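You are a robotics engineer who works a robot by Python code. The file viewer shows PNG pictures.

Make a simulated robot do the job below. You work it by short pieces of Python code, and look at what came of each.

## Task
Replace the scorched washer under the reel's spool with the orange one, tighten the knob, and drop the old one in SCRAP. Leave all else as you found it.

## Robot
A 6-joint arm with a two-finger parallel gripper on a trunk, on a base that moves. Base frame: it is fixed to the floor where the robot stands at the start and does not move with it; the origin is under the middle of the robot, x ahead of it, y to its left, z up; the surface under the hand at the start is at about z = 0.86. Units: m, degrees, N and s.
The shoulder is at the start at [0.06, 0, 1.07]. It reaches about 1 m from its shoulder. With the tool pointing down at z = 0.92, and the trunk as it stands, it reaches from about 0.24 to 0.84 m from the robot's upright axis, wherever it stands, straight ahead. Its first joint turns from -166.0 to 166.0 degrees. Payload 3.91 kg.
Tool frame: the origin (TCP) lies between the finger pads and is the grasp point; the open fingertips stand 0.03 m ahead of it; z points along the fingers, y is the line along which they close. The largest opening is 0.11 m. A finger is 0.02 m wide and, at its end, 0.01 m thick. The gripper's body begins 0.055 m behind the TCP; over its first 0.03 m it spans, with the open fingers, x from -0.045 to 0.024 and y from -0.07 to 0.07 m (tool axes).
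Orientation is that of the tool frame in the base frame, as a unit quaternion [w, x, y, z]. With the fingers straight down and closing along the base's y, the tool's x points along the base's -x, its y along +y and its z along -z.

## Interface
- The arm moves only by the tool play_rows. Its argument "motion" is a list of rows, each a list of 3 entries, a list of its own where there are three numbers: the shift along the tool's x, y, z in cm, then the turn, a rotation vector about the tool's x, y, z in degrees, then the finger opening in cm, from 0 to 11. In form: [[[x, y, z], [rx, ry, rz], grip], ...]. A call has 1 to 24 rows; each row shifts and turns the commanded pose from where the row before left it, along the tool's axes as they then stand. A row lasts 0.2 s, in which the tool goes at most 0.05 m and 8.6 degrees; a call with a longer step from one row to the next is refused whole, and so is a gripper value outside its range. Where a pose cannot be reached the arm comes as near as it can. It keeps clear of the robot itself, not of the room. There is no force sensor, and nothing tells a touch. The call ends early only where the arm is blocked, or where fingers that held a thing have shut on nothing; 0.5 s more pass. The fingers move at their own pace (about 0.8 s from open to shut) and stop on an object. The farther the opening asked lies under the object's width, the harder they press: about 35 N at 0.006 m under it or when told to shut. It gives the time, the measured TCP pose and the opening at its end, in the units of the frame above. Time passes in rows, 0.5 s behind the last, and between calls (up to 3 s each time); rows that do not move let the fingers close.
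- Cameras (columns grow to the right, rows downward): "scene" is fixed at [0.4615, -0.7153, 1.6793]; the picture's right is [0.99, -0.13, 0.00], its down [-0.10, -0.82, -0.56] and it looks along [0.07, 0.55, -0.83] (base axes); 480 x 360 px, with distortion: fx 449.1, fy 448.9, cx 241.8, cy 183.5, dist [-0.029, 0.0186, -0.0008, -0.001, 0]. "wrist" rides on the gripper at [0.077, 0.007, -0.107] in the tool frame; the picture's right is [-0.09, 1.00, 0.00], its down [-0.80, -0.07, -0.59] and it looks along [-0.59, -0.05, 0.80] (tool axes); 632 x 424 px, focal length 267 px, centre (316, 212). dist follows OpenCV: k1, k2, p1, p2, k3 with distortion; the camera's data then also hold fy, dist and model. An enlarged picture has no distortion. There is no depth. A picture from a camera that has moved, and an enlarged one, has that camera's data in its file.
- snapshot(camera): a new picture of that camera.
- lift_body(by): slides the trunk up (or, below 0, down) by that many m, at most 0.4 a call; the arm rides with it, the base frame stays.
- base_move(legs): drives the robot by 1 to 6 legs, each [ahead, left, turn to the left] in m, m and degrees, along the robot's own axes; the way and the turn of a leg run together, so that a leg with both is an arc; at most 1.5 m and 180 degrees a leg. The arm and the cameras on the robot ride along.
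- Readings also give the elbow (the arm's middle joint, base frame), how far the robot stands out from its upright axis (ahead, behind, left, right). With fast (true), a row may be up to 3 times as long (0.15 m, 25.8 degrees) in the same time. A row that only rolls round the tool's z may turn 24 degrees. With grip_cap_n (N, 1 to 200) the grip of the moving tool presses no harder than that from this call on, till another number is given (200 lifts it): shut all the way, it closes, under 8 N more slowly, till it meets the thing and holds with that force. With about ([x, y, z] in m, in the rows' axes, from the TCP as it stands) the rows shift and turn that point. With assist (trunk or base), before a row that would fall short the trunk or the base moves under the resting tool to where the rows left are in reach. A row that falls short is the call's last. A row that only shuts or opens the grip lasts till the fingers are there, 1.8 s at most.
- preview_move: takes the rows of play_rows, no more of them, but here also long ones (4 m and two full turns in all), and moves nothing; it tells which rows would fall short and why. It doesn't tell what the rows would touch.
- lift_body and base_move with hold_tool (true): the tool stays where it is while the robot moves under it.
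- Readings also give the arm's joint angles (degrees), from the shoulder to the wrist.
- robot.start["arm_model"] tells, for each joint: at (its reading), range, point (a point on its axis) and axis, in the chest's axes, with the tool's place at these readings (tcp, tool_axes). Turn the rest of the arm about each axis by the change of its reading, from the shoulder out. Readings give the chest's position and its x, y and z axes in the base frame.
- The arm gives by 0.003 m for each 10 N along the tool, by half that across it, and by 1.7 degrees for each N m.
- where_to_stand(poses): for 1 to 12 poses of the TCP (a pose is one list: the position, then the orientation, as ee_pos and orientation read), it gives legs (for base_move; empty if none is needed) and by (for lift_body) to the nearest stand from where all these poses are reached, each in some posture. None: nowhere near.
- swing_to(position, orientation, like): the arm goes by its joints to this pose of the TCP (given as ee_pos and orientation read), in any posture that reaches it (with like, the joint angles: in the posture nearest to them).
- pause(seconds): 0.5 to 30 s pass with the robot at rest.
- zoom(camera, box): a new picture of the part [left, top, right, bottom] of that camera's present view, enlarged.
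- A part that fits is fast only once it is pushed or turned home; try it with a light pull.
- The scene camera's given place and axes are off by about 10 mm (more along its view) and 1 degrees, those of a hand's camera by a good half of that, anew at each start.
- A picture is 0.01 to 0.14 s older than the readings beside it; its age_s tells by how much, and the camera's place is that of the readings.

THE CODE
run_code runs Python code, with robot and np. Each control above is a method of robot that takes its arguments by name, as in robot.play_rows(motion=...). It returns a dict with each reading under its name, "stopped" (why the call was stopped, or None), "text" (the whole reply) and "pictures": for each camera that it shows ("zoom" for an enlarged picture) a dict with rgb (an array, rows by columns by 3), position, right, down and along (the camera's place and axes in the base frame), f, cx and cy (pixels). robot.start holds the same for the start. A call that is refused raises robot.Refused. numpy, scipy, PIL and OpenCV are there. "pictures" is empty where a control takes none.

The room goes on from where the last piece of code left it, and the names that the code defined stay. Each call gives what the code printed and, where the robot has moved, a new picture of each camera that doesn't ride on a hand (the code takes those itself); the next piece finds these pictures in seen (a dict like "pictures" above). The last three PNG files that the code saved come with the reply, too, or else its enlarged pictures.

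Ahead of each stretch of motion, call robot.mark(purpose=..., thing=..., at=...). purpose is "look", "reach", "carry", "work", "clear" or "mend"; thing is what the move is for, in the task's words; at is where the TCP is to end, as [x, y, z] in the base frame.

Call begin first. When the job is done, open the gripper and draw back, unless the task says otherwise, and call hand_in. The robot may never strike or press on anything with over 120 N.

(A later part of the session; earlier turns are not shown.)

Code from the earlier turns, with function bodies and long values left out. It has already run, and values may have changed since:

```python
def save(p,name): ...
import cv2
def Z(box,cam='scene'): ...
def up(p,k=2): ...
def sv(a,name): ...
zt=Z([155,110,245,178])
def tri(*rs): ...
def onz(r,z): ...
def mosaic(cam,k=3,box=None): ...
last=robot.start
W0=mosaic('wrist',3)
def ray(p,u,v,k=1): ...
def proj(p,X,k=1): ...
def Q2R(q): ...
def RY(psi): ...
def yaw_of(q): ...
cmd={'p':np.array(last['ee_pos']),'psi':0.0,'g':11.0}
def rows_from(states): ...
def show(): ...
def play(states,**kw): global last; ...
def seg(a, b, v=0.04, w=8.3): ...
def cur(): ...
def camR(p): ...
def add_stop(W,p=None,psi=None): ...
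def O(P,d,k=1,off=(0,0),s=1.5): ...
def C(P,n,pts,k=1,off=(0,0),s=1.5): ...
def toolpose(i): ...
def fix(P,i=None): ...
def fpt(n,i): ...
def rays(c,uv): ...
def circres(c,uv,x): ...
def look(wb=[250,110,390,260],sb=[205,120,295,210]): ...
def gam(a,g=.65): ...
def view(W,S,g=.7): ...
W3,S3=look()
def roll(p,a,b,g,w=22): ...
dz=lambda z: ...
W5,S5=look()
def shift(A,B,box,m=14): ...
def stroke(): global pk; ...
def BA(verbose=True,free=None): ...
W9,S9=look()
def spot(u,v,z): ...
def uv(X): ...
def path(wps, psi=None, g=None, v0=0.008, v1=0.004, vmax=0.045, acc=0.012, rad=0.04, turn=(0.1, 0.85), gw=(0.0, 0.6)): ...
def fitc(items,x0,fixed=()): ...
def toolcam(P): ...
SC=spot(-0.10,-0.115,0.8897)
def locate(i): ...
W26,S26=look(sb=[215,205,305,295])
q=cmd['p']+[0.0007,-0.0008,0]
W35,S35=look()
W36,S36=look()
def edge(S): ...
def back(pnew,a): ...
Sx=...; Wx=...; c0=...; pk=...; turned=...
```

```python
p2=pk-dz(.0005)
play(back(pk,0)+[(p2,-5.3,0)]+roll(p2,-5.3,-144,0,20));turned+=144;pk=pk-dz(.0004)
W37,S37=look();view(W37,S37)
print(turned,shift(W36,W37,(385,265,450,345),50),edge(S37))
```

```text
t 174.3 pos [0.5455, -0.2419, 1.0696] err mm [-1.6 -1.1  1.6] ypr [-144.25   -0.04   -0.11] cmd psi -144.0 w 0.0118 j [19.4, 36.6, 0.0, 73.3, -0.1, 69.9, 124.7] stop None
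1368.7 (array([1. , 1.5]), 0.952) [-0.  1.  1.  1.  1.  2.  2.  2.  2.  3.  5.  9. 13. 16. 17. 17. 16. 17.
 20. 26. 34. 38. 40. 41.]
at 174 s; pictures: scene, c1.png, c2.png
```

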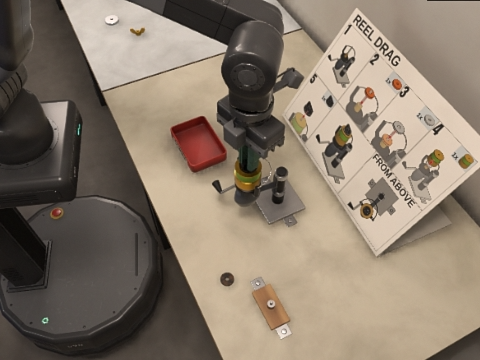

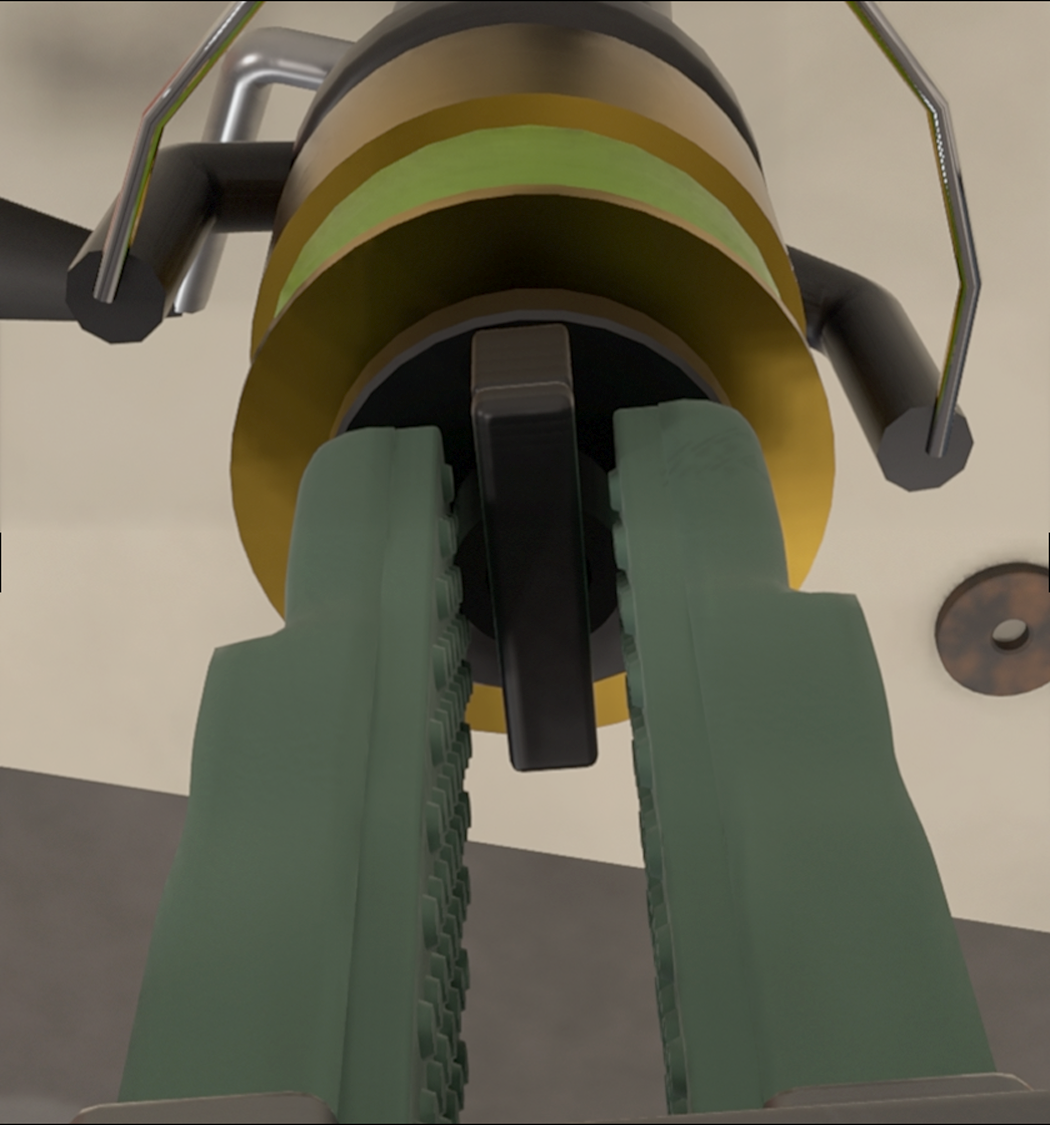

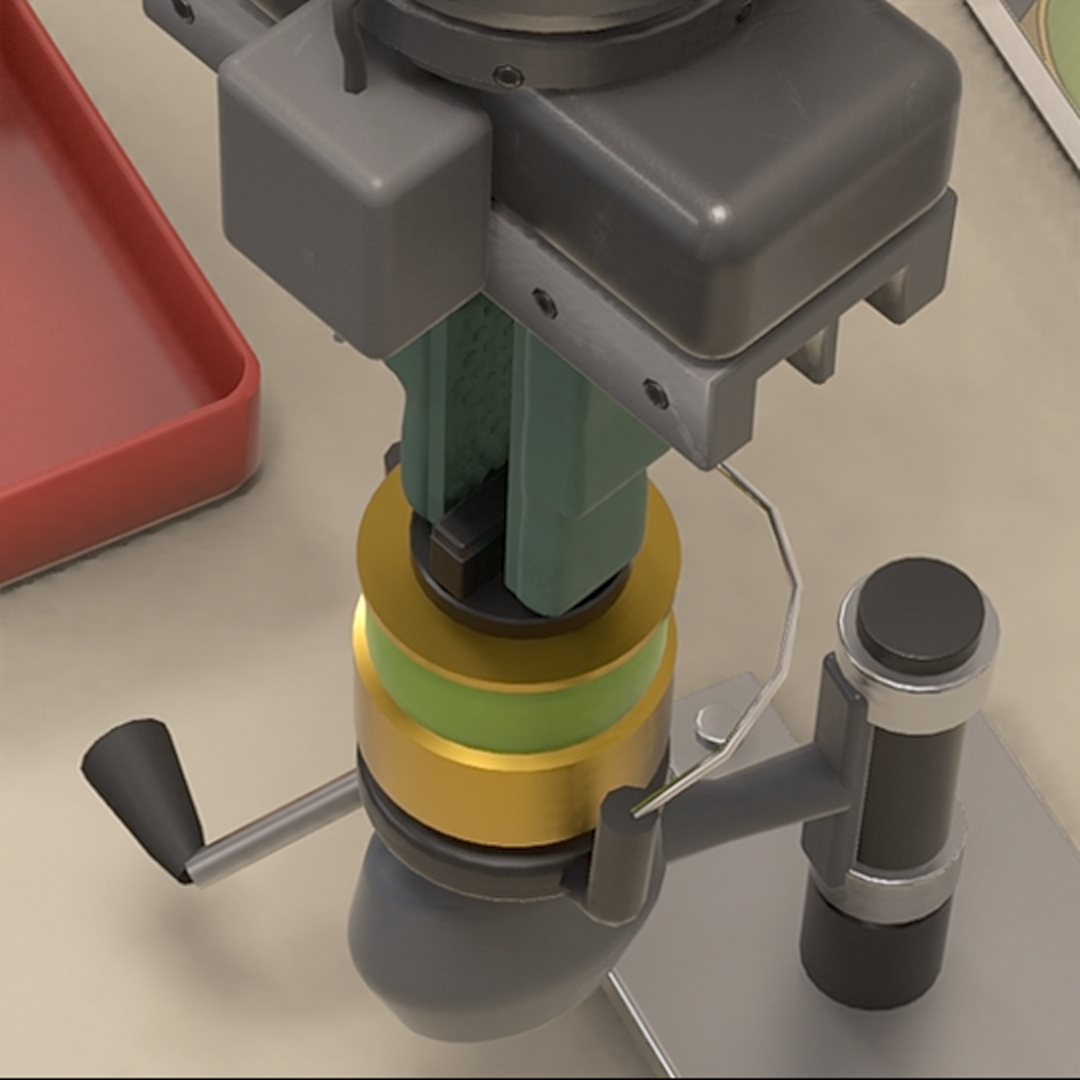

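```python
pk=np.array([0.5471,-0.2408,1.0678])
play(back(pk,36)+[(pk,30,0),(pk,18,0),(pk,6,0),(pk,-4,0)]);turned+=40
for k in range(8):
    Wx=mosaic('wrist',6,[250,110,390,260]);s,qq=shift(W37,Wx,(385,265,450,345),50)
    print(turned,s,qq)
    if abs(s[0])>6 or last['width']>.0124 or qq<.6: break
    a=cmd['psi'];play([(pk,a-7,0),(pk,a-14,0)]);turned+=14
W38,S38=look();view(W38,S38);print(edge(S38))
```

```text
t 179.3 pos [0.5478, -0.2407, 1.0684] err mm [0.7 0.1 0.6] ypr [-3.78 -0.01  0.23] cmd psi -4 w 0.0118 j [19.4, 36.7, 0.0, 73.3, 0.1, 69.8, -15.6] stop None
1408.7 [2.25 9.25] 0.518
[ 3.  3.  4.  5.  5.  5.  3.  1.  1.  2.  4.  7. 10. 13. 14. 14. 14. 14.
 15. 16. 17. 18. 20. 20.]
at 179 s; pictures: scene, c1.png, c2.png
```

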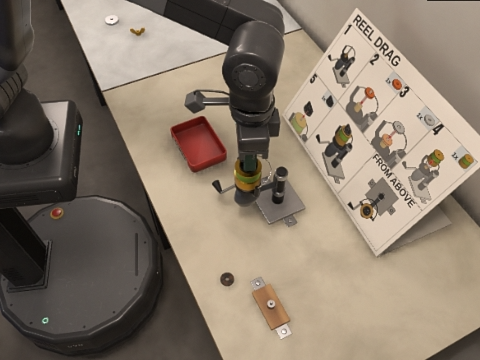

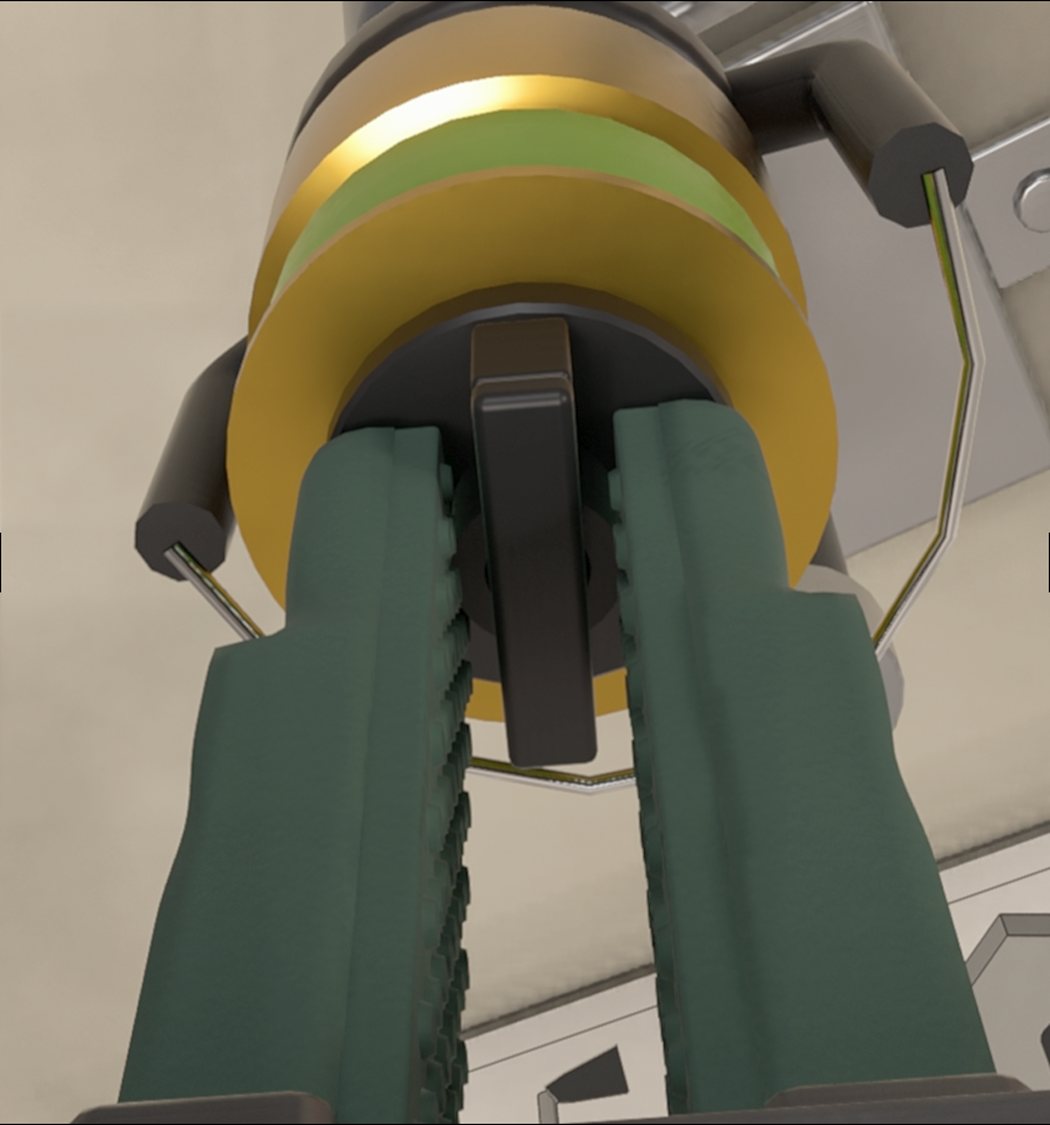

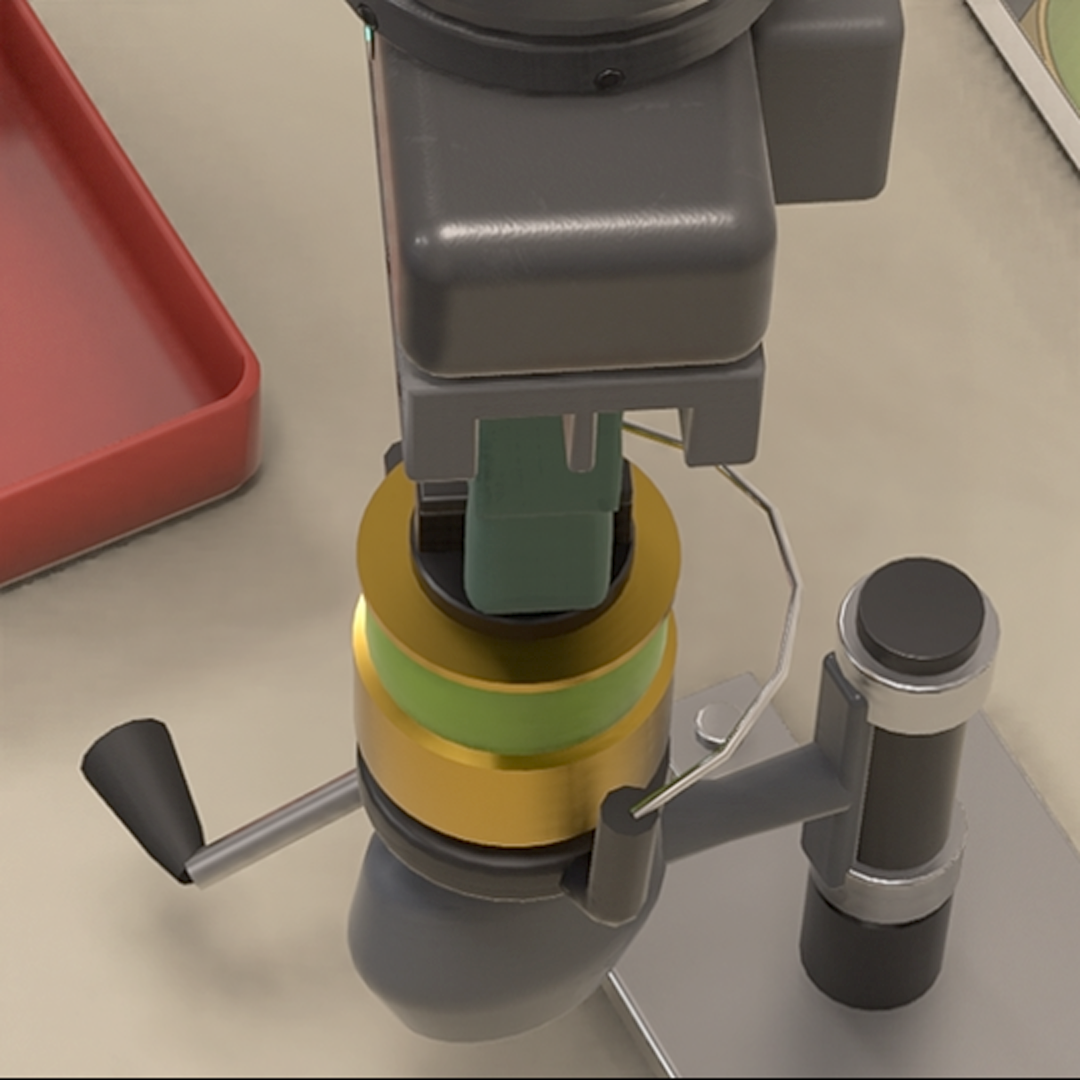

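```python
Wp=W38
for k in range(6):
    a=cmd['psi'];play([(pk,a-6,0),(pk,a-12,0),(pk,a-17,0)]);turned+=17
    Wx=mosaic('wrist',6,[250,110,390,260]);s,qq=shift(Wp,Wx,(370,248,465,345),50);Wp=Wx
    print(turned,s,qq)
    if abs(s[0])>4 or last['width']>.0124 or qq<.6: break
W39,S39=look();view(W39,S39);print(edge(S39))
```

```text
t 180.3 pos [0.5476, -0.241, 1.0683] err mm [ 0.5 -0.2  0.5] ypr [-20.87  -0.23  -0.04] cmd psi -21 w 0.0118 j [19.4, 36.6, 0.0, 73.4, 0.0, 69.7, 1.5] stop None
1425.7 [-0.5   0.75] 0.953
t 181.2 pos [0.5475, -0.2411, 1.0683] err mm [ 0.4 -0.3  0.5] ypr [-37.81  -0.14  -0.29] cmd psi -38 w 0.0118 j [19.3, 36.6, 0.0, 73.5, -0.2, 69.5, 18.5] stop None
1442.7 [0.   0.25] 0.91
t 182.1 pos [0.5473, -0.2418, 1.0683] err mm [ 0.2 -1.   0.5] ypr [-54.62  -0.15  -0.21] cmd psi -55 w 0.0118 j [19.4, 36.7, 0.0, 73.4, -0.2, 69.7, 35.3] stop None
1459.7 [-0.5   0.25] 0.963
t 183.0 pos [0.5474, -0.2423, 1.0687] err mm [ 0.3 -1.5  0.9] ypr [-71.77  -0.09  -0.07] cmd psi -72 w 0.0118 j [19.3, 36.5, 0.0, 73.6, -0.2, 69.5, 52.4] stop None
1476.7 [-30.    18.75] 0.522
[ 2.  2.  2.  2.  2.  2.  2.  2.  2.  2.  4.  7. 11. 15. 17. 17. 17. 17.
 19. 24. 33. 39. 42. 43.]
at 183 s; pictures: scene, c1.png, c2.png
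```

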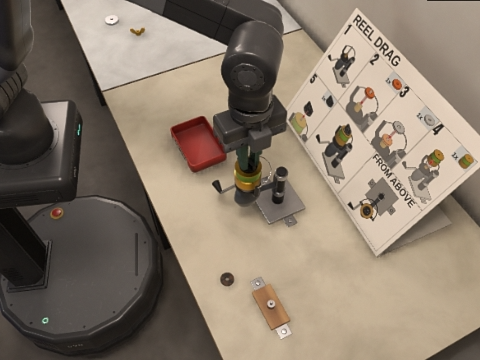

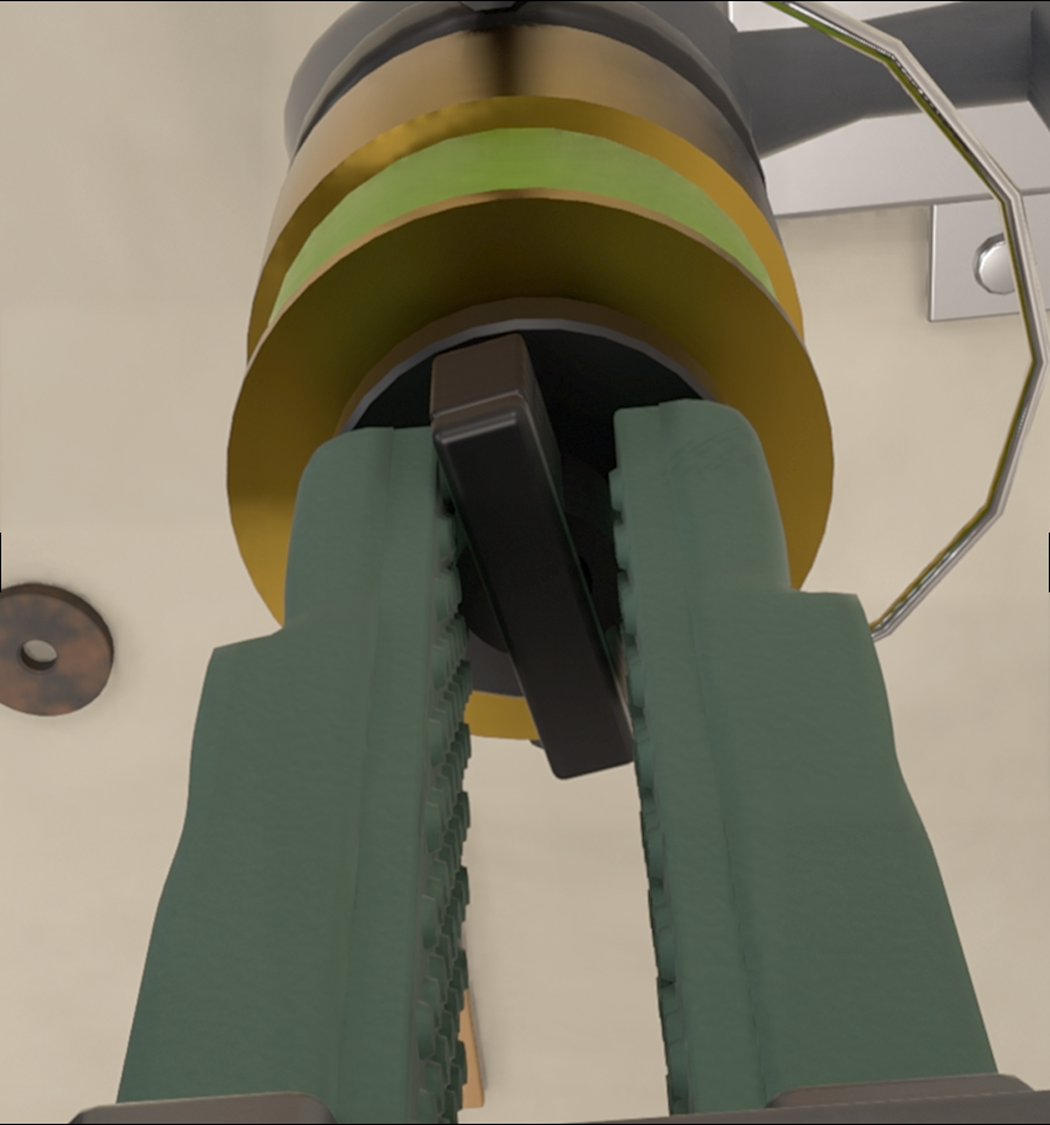

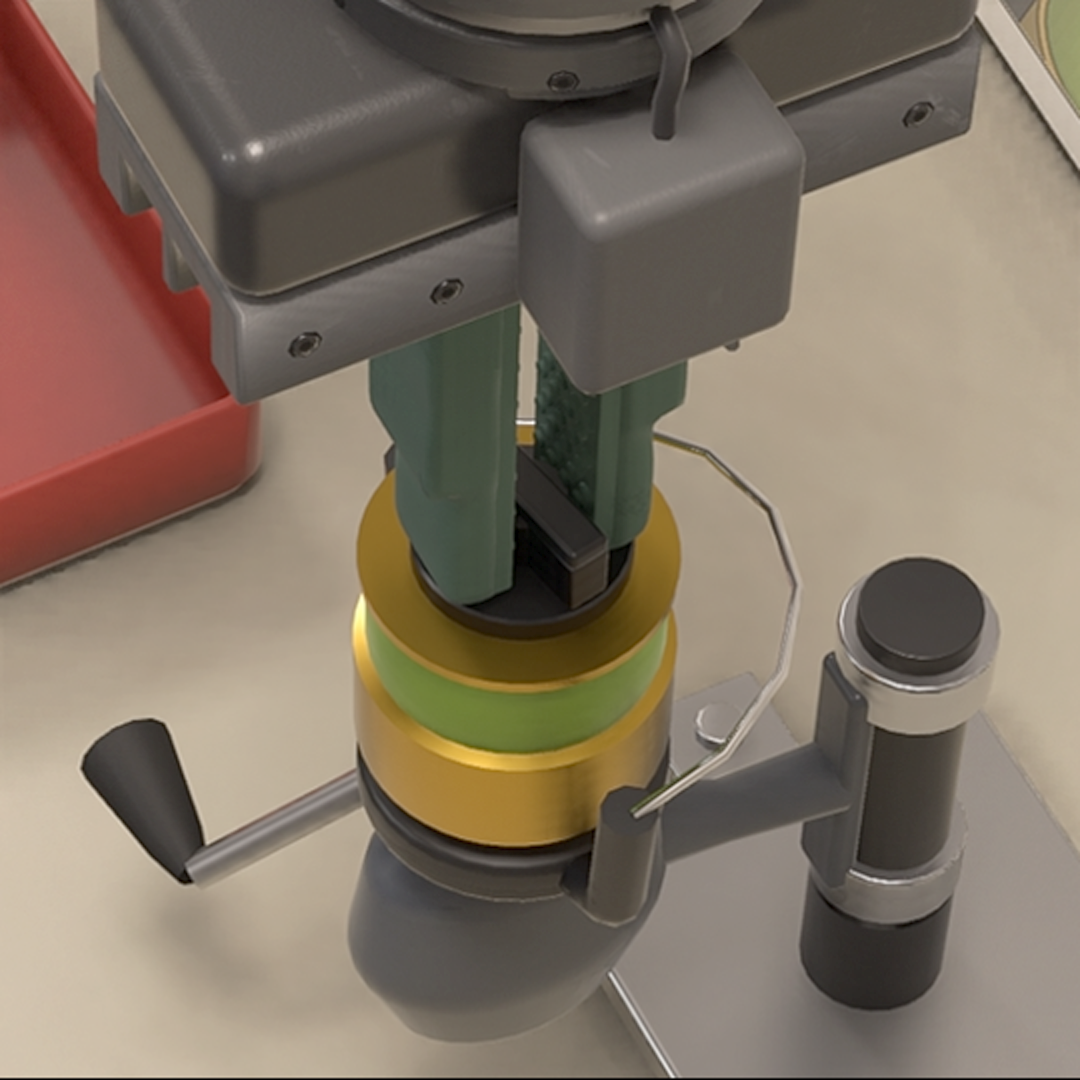

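```python
Sp=S39;ims=[S39]
for k in range(3):
    a=cmd['psi'];play([(pk,a-2.5,0),(pk,a-5,0)])
    Sx=mosaic('scene',6,[205,120,295,210]);s,qq=shift(Sp,Sx,(278,268,306,306),12);Sp=Sx;ims.append(Sx)
    print(s,qq)
    if last['width']>.0126 or abs(yaw_of(last['orientation'])[0]-cmd['psi'])>1.3: break
W40,S40=look();view(W40,S40)
sv(np.hstack([gam(cv2.resize(S['rgb'][200:340,190:340],None,fx=2.5,fy=2.5,interpolation=cv2.INTER_CUBIC),.6) for S in [S3]+ims]),'c3.png')
```

```text
t 183.7 pos [0.5475, -0.2423, 1.0687] err mm [ 0.4 -1.5  0.9] ypr [-75.94   0.05  -0.25] cmd psi -77 w 0.0122 j [19.3, 36.6, 0.0, 73.5, -0.3, 69.7, 56.8] stop None
[0. 0.] 0.984
t 184.3 pos [0.5475, -0.2424, 1.0687] err mm [ 0.4 -1.6  0.9] ypr [-80.59   0.09   0.07] cmd psi -82 w 0.0123 j [19.4, 36.7, 0.0, 73.3, -0.1, 69.9, 61.3] stop None
[-2.25  1.5 ] 0.918
at 184 s; pictures: scene, c1.png, c2.png, c3.png
```

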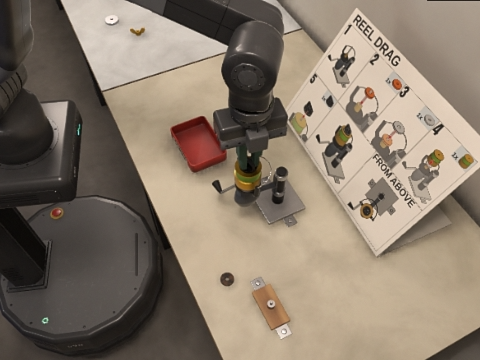

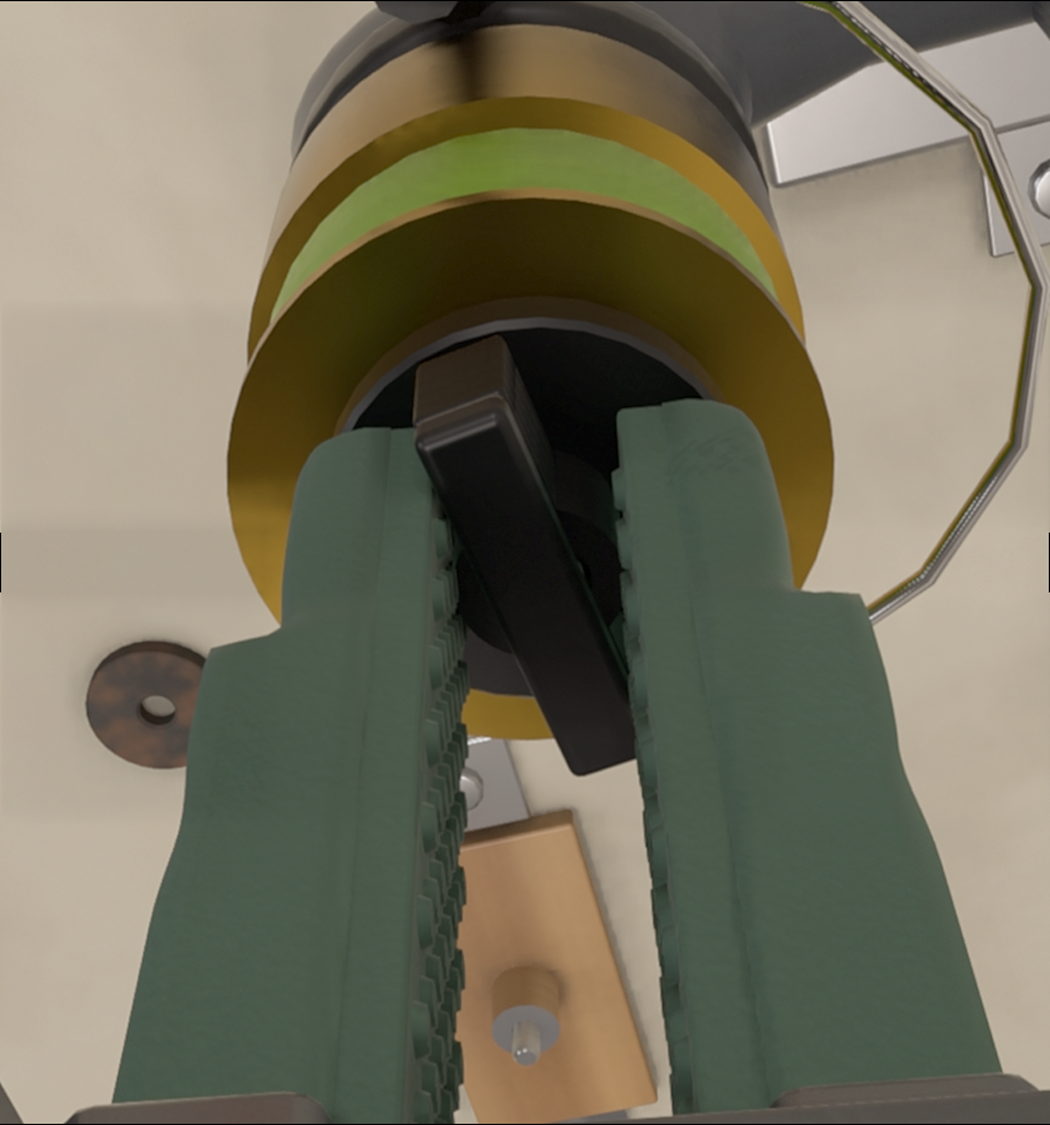

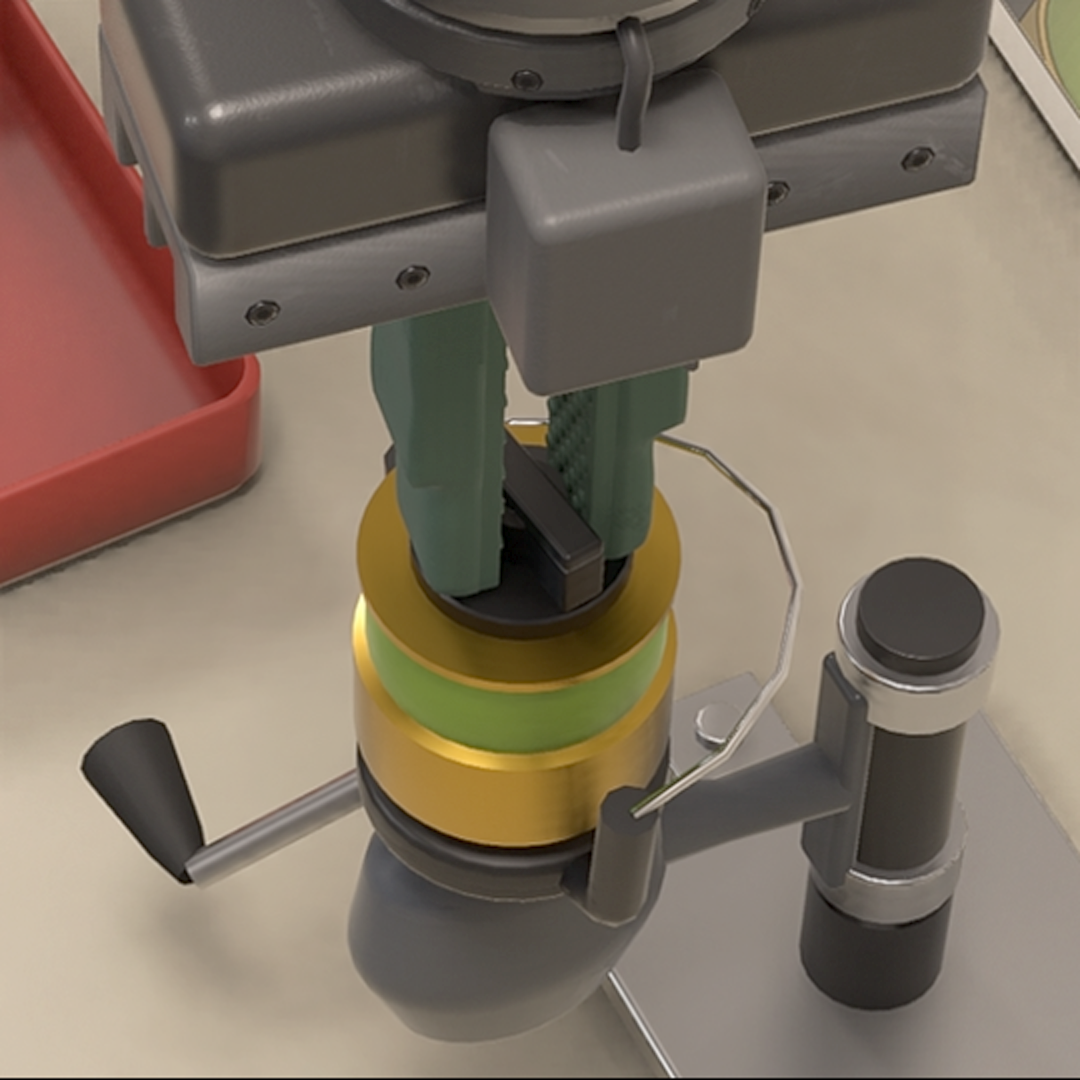

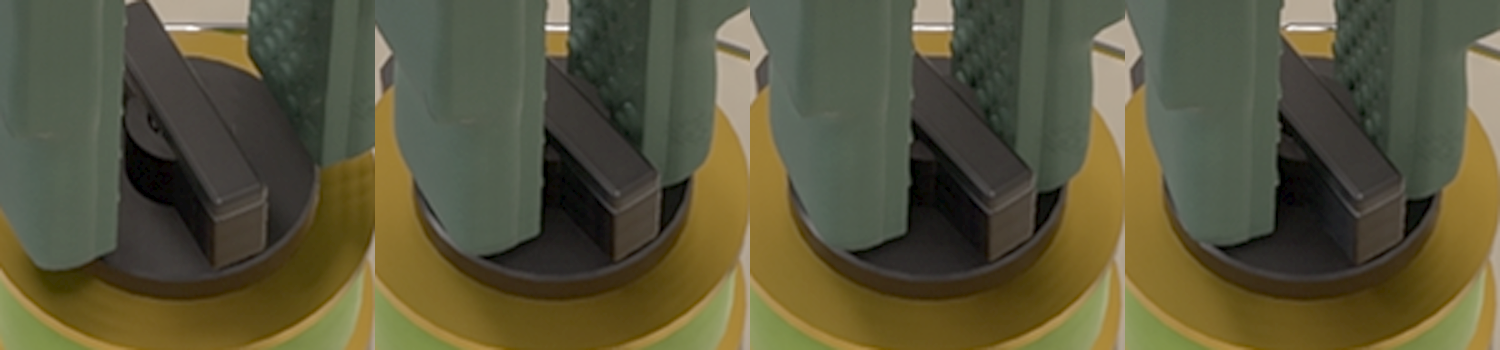

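```python
Sp=S40;ims=[S40]
for k in range(3):
    a=cmd['psi'];play([(pk,a-2,0),(pk,a-4,0)])
    Sx=mosaic('scene',6,[205,120,295,210]);s,qq=shift(Sp,Sx,(276,268,303,306),12);Sp=Sx;ims.append(Sx)
    print(s,qq,'vs start',shift(S3,Sx,(272,270,298,308),12))
    if last['width']>.0128 or abs(yaw_of(last['orientation'])[0]-cmd['psi'])>1.9 or abs(s[0])<1: break
W41,S41=look();view(W41,S41)
sv(np.hstack([gam(cv2.resize(S['rgb'][200:340,190:340],None,fx=2.5,fy=2.5,interpolation=cv2.INTER_CUBIC),.6) for S in [S3]+ims]),'c3.png')
```

```text
t 185.0 pos [0.5476, -0.2424, 1.0687] err mm [ 0.5 -1.6  0.9] ypr [-84.57   0.16  -0.01] cmd psi -86 w 0.0123 j [19.4, 36.8, 0.0, 73.3, -0.1, 70.0, 65.3] stop None
[-2.25  1.25] 0.933 vs start (array([ 2.75, -1.25]), 0.893)
t 185.6 pos [0.5476, -0.2424, 1.0687] err mm [ 0.5 -1.6  0.9] ypr [-88.38   0.32  -0.17] cmd psi -90 w 0.0126 j [19.3, 36.8, 0.0, 73.2, -0.2, 70.1, 69.2] stop None
[-2.25  1.25] 0.945 vs start (array([0.5, 0. ]), 0.907)
t 186.3 pos [0.5476, -0.2424, 1.0687] err mm [ 0.5 -1.6  0.9] ypr [-92.59   0.24  -0.08] cmd psi -94 w 0.0127 j [19.4, 36.8, 0.0, 73.2, -0.1, 70.0, 73.2] stop None
[-2.75  1.5 ] 0.92 vs start (array([-2.5 ,  1.25]), 0.858)
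at 186 s; pictures: scene, c1.png, c2.png, c3.png
```

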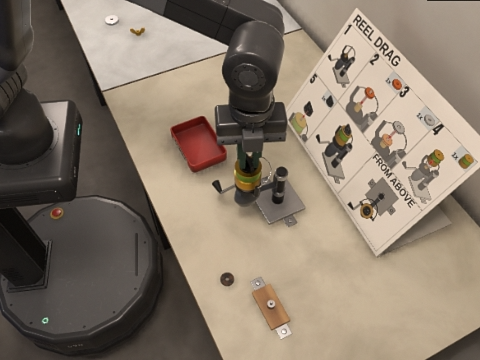

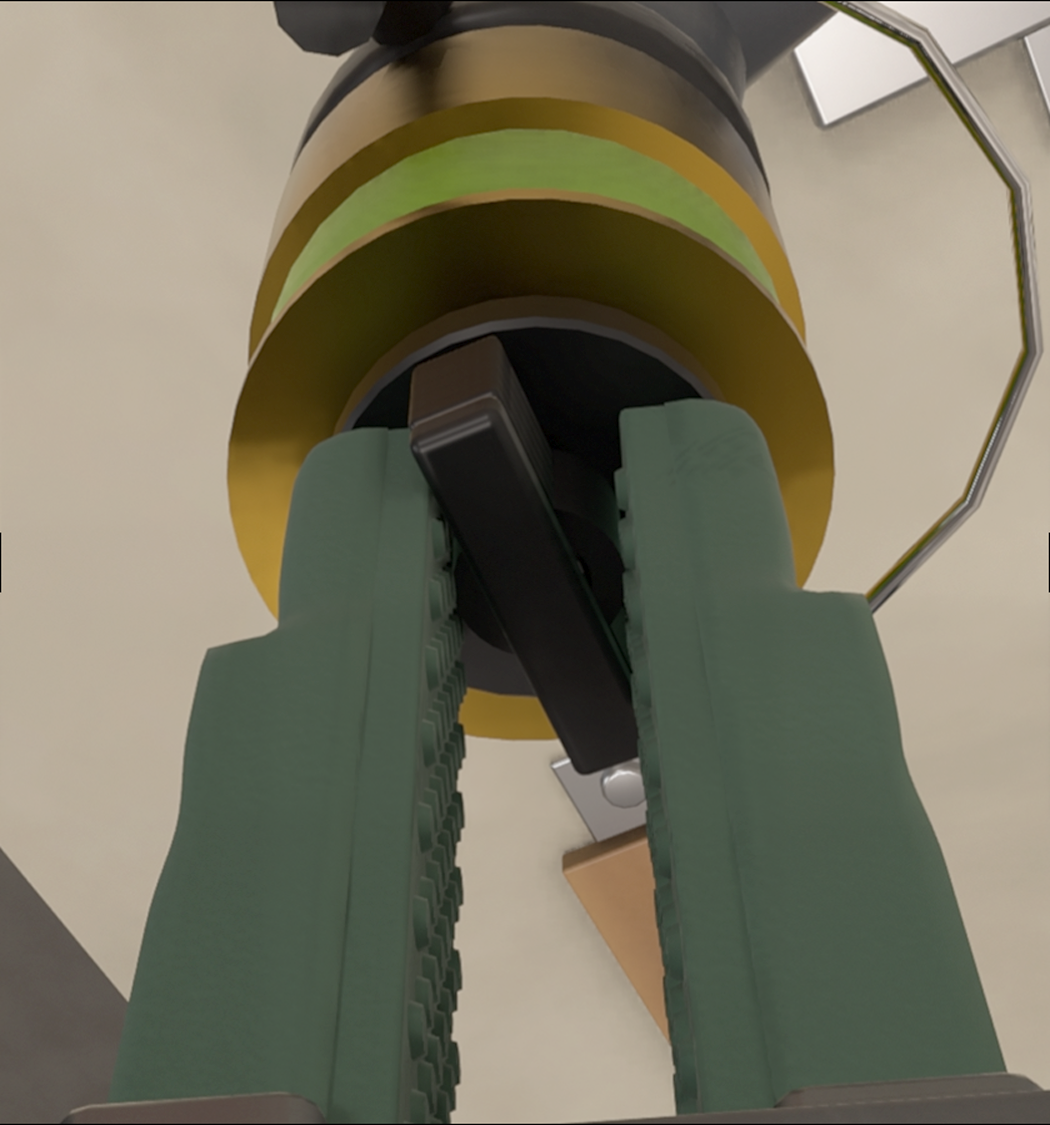

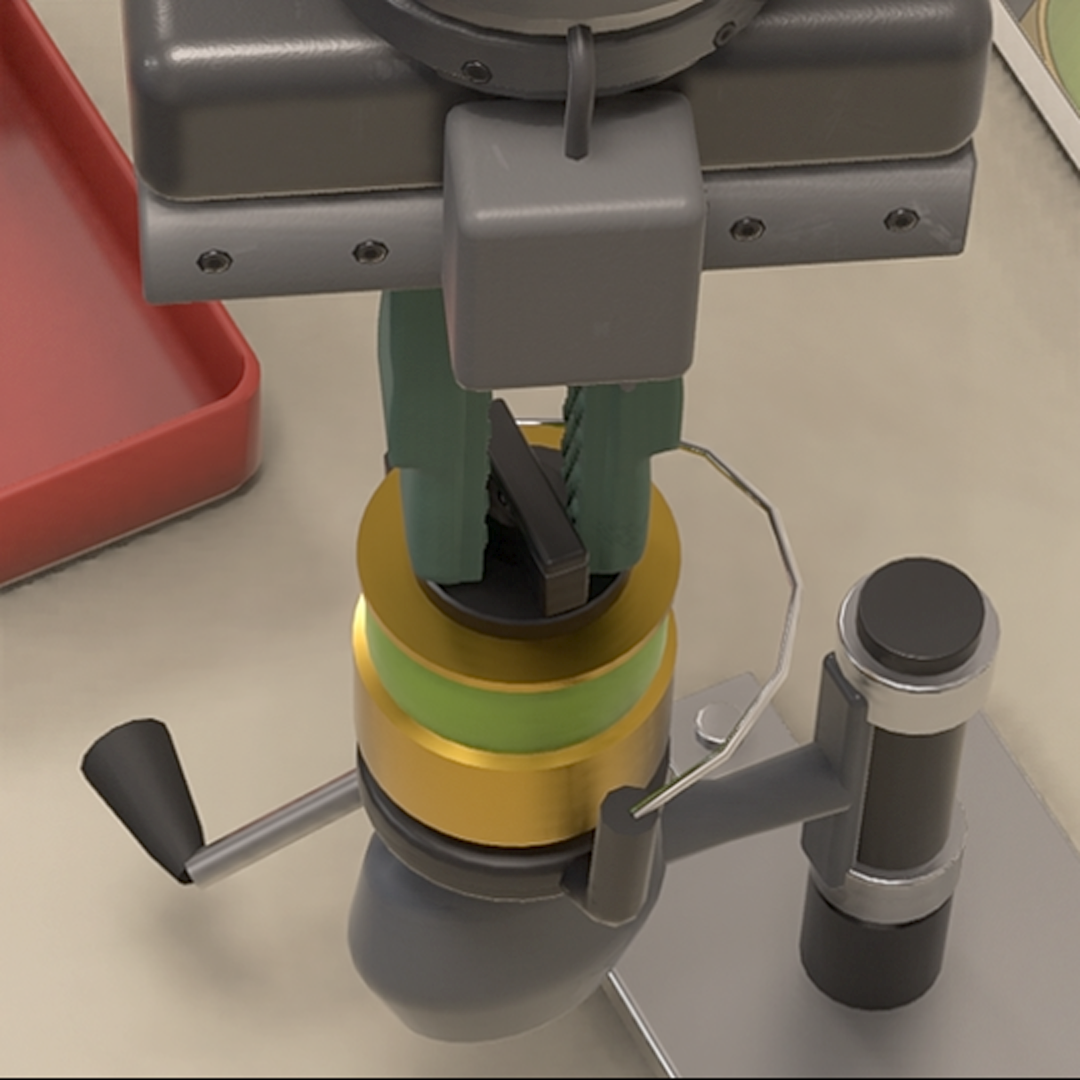

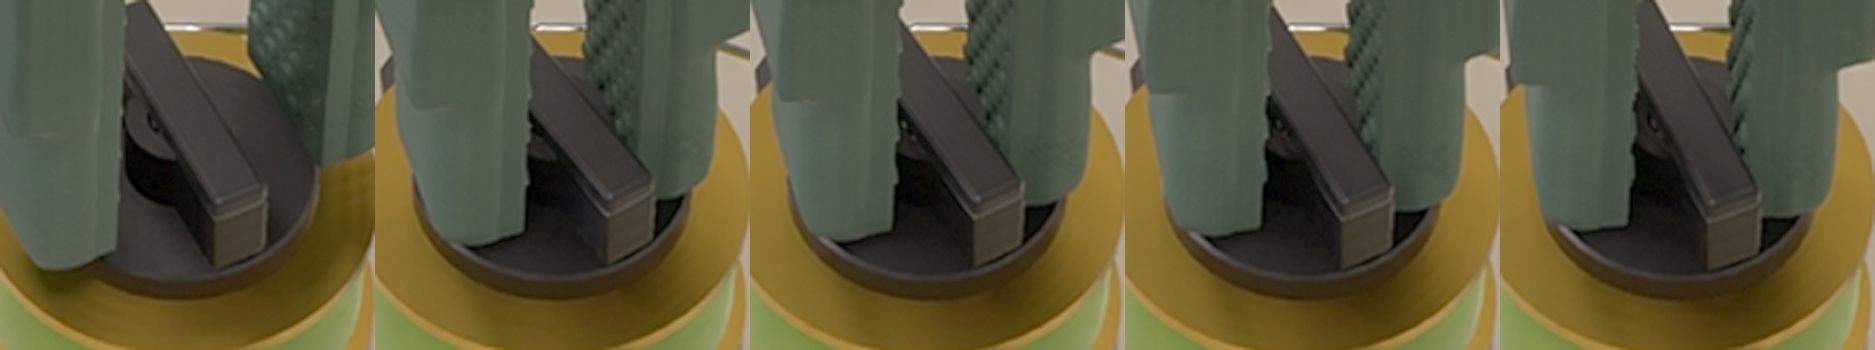

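```python
Sp=S41;ims=[S41];x0=270
for k in range(5):
    a=cmd['psi'];play([(pk,a-2.5,0),(pk,a-5,0)])
    Sx=mosaic('scene',6,[205,120,295,210]);s,qq=shift(Sp,Sx,(x0,274,x0+27,310),12);Sp=Sx;ims.append(Sx);x0+=int(round(s[0]))
    print(s,qq)
    if last['width']>.0131 or abs(yaw_of(last['orientation'])[0]-cmd['psi'])>1.95 or abs(s[0])<1.5: break
W42,S42=look();view(W42,S42)
sv(np.hstack([gam(cv2.resize(S['rgb'][200:340,190:340],None,fx=2,fy=2,interpolation=cv2.INTER_CUBIC),.6) for S in ims]),'c3.png')
```

```text
t 186.9 pos [0.5477, -0.2425, 1.0686] err mm [ 0.6 -1.7  0.8] ypr [-96.97   0.41  -0.06] cmd psi -99 w 0.0129 j [19.3, 36.8, 0.0, 73.2, -0.2, 70.2, 77.7] stop None
[-3.  1.] 0.92
at 187 s; pictures: scene, c1.png, c2.png, c3.png
```

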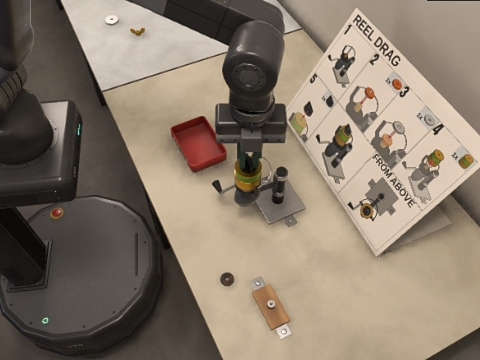

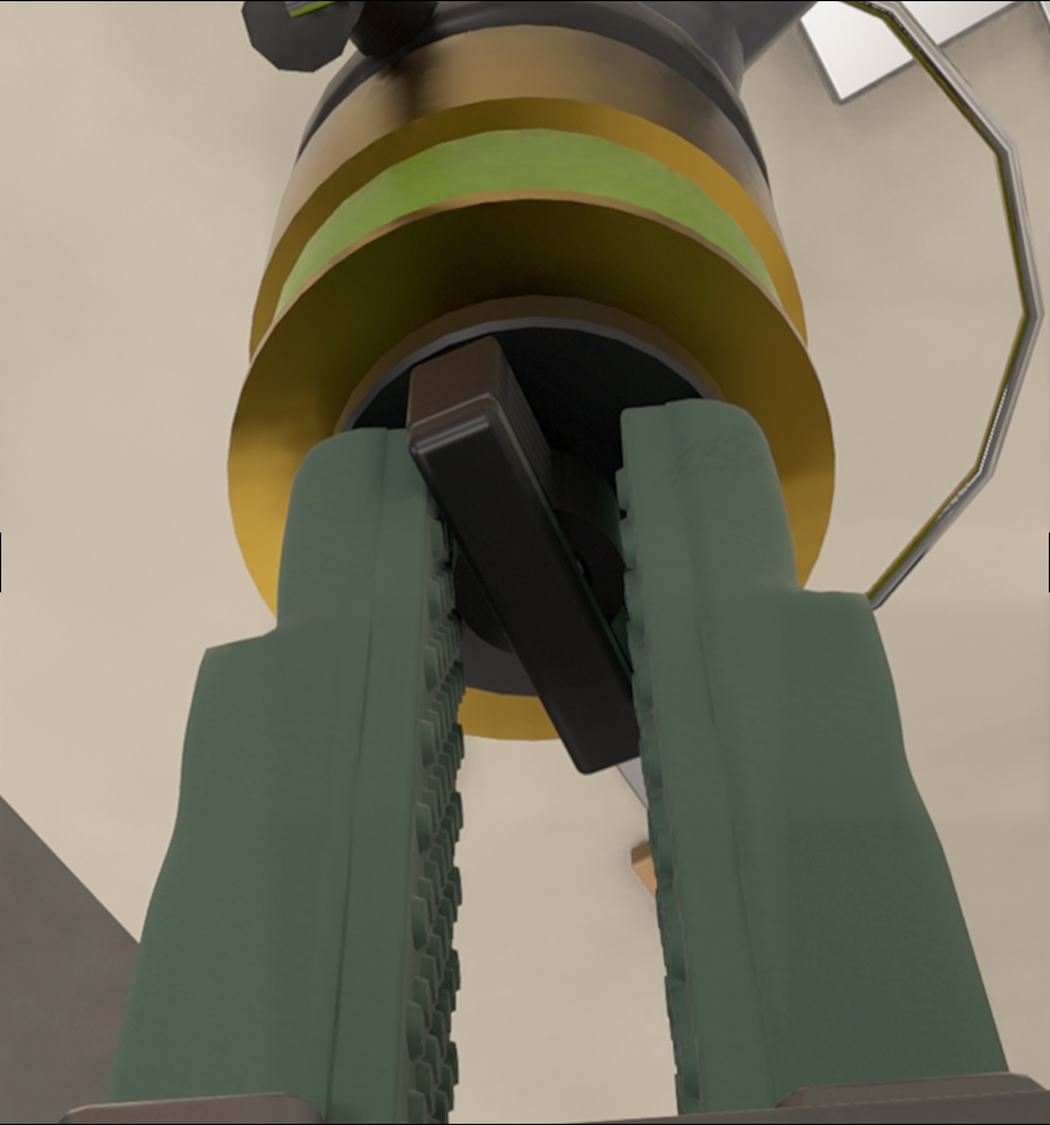

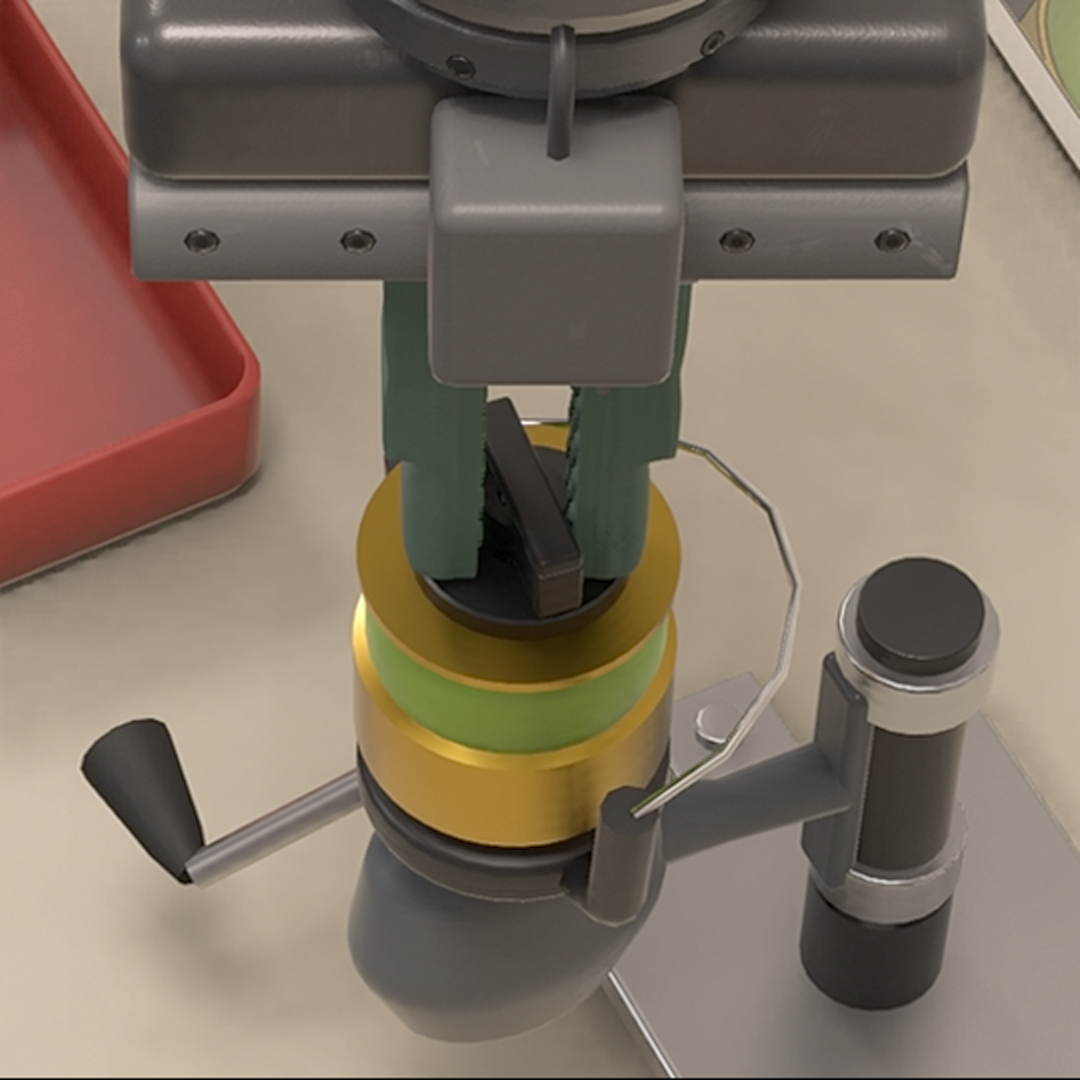

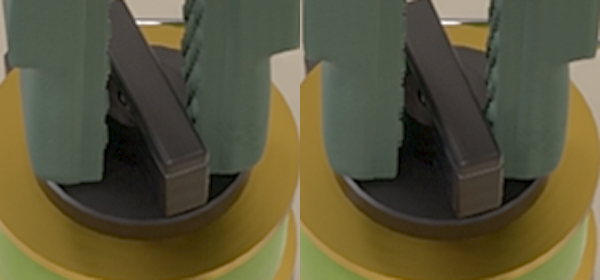

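```python
x,e=fitc([(S26,[(63,890),(230,886),(147,809),(146,967)],2)],[*SC[:2],.8648,.0135],(2,));print(x,e,SC)
zt['cam']='scene';zt['stop']=0
tc=[tri(ray(fix(zt),*a,2),ray(fix(W0),*b)) for a,b in (((748,438),(511,378)),((400,585),(377,214)),((175,185),(592,73)),((512,62),(712,264)))];print(tc)
TR=np.mean([t[0] for t in tc],0);print(TR)
robot.mark(purpose='clear',thing='knob',at=list(pk+dz(.04)))
play([(pk,-97,0.0),(pk,-97,3.7)])
assert last['width']>.033
tg=np.r_[x[:2]+[0.0004,0],0.8898]
robot.mark(purpose='reach',thing='scorched washer',at=list(tg))
st=path([pk+dz(.048),np.r_[tg[:2],1.09],tg],psi=-60,rad=[.026,.07],v1=.003,turn=(.1,.7))
print(len(st));play(st,grip_cap_n=20)
W43,S43=look(sb=[180,220,270,310]);view(W43,S43)
```

```text
[ 0.4899 -0.3821  0.8648  0.0134] 0.01 [ 0.4891 -0.3815  0.8897]
[(array([ 0.5198, -0.0894,  0.8875]), [0.0, 0.0]), (array([ 0.443 , -0.1191,  0.8871]), [0.0002, 0.0002]), (array([ 0.4017, -0.0039,  0.8883]), [0.0, 0.0]), (array([0.4783, 0.0253, 0.8865]), [0.0006, 0.0006])]
[ 0.4607 -0.0468  0.8874]
t 187.7 pos [0.5479, -0.2404, 1.0682] err mm [0.8 0.4 0.4] ypr [-97.06  -0.01   0.16] cmd psi -97 w 0.0368 j [19.4, 36.7, 0.0, 73.2, 0.1, 70.0, 77.6] stop None
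13
t 190.8 pos [0.4906, -0.3806, 0.8909] err mm [0.3449 1.5047 1.1   ] ypr [-59.9   -0.11   0.2 ] cmd psi -60.0 w 0.0368 j [35.2, 54.4, 0.0, 74.4, 0.4, 51.1, 24.6] stop None
at 191 s; pictures: scene, c1.png, c2.png
```

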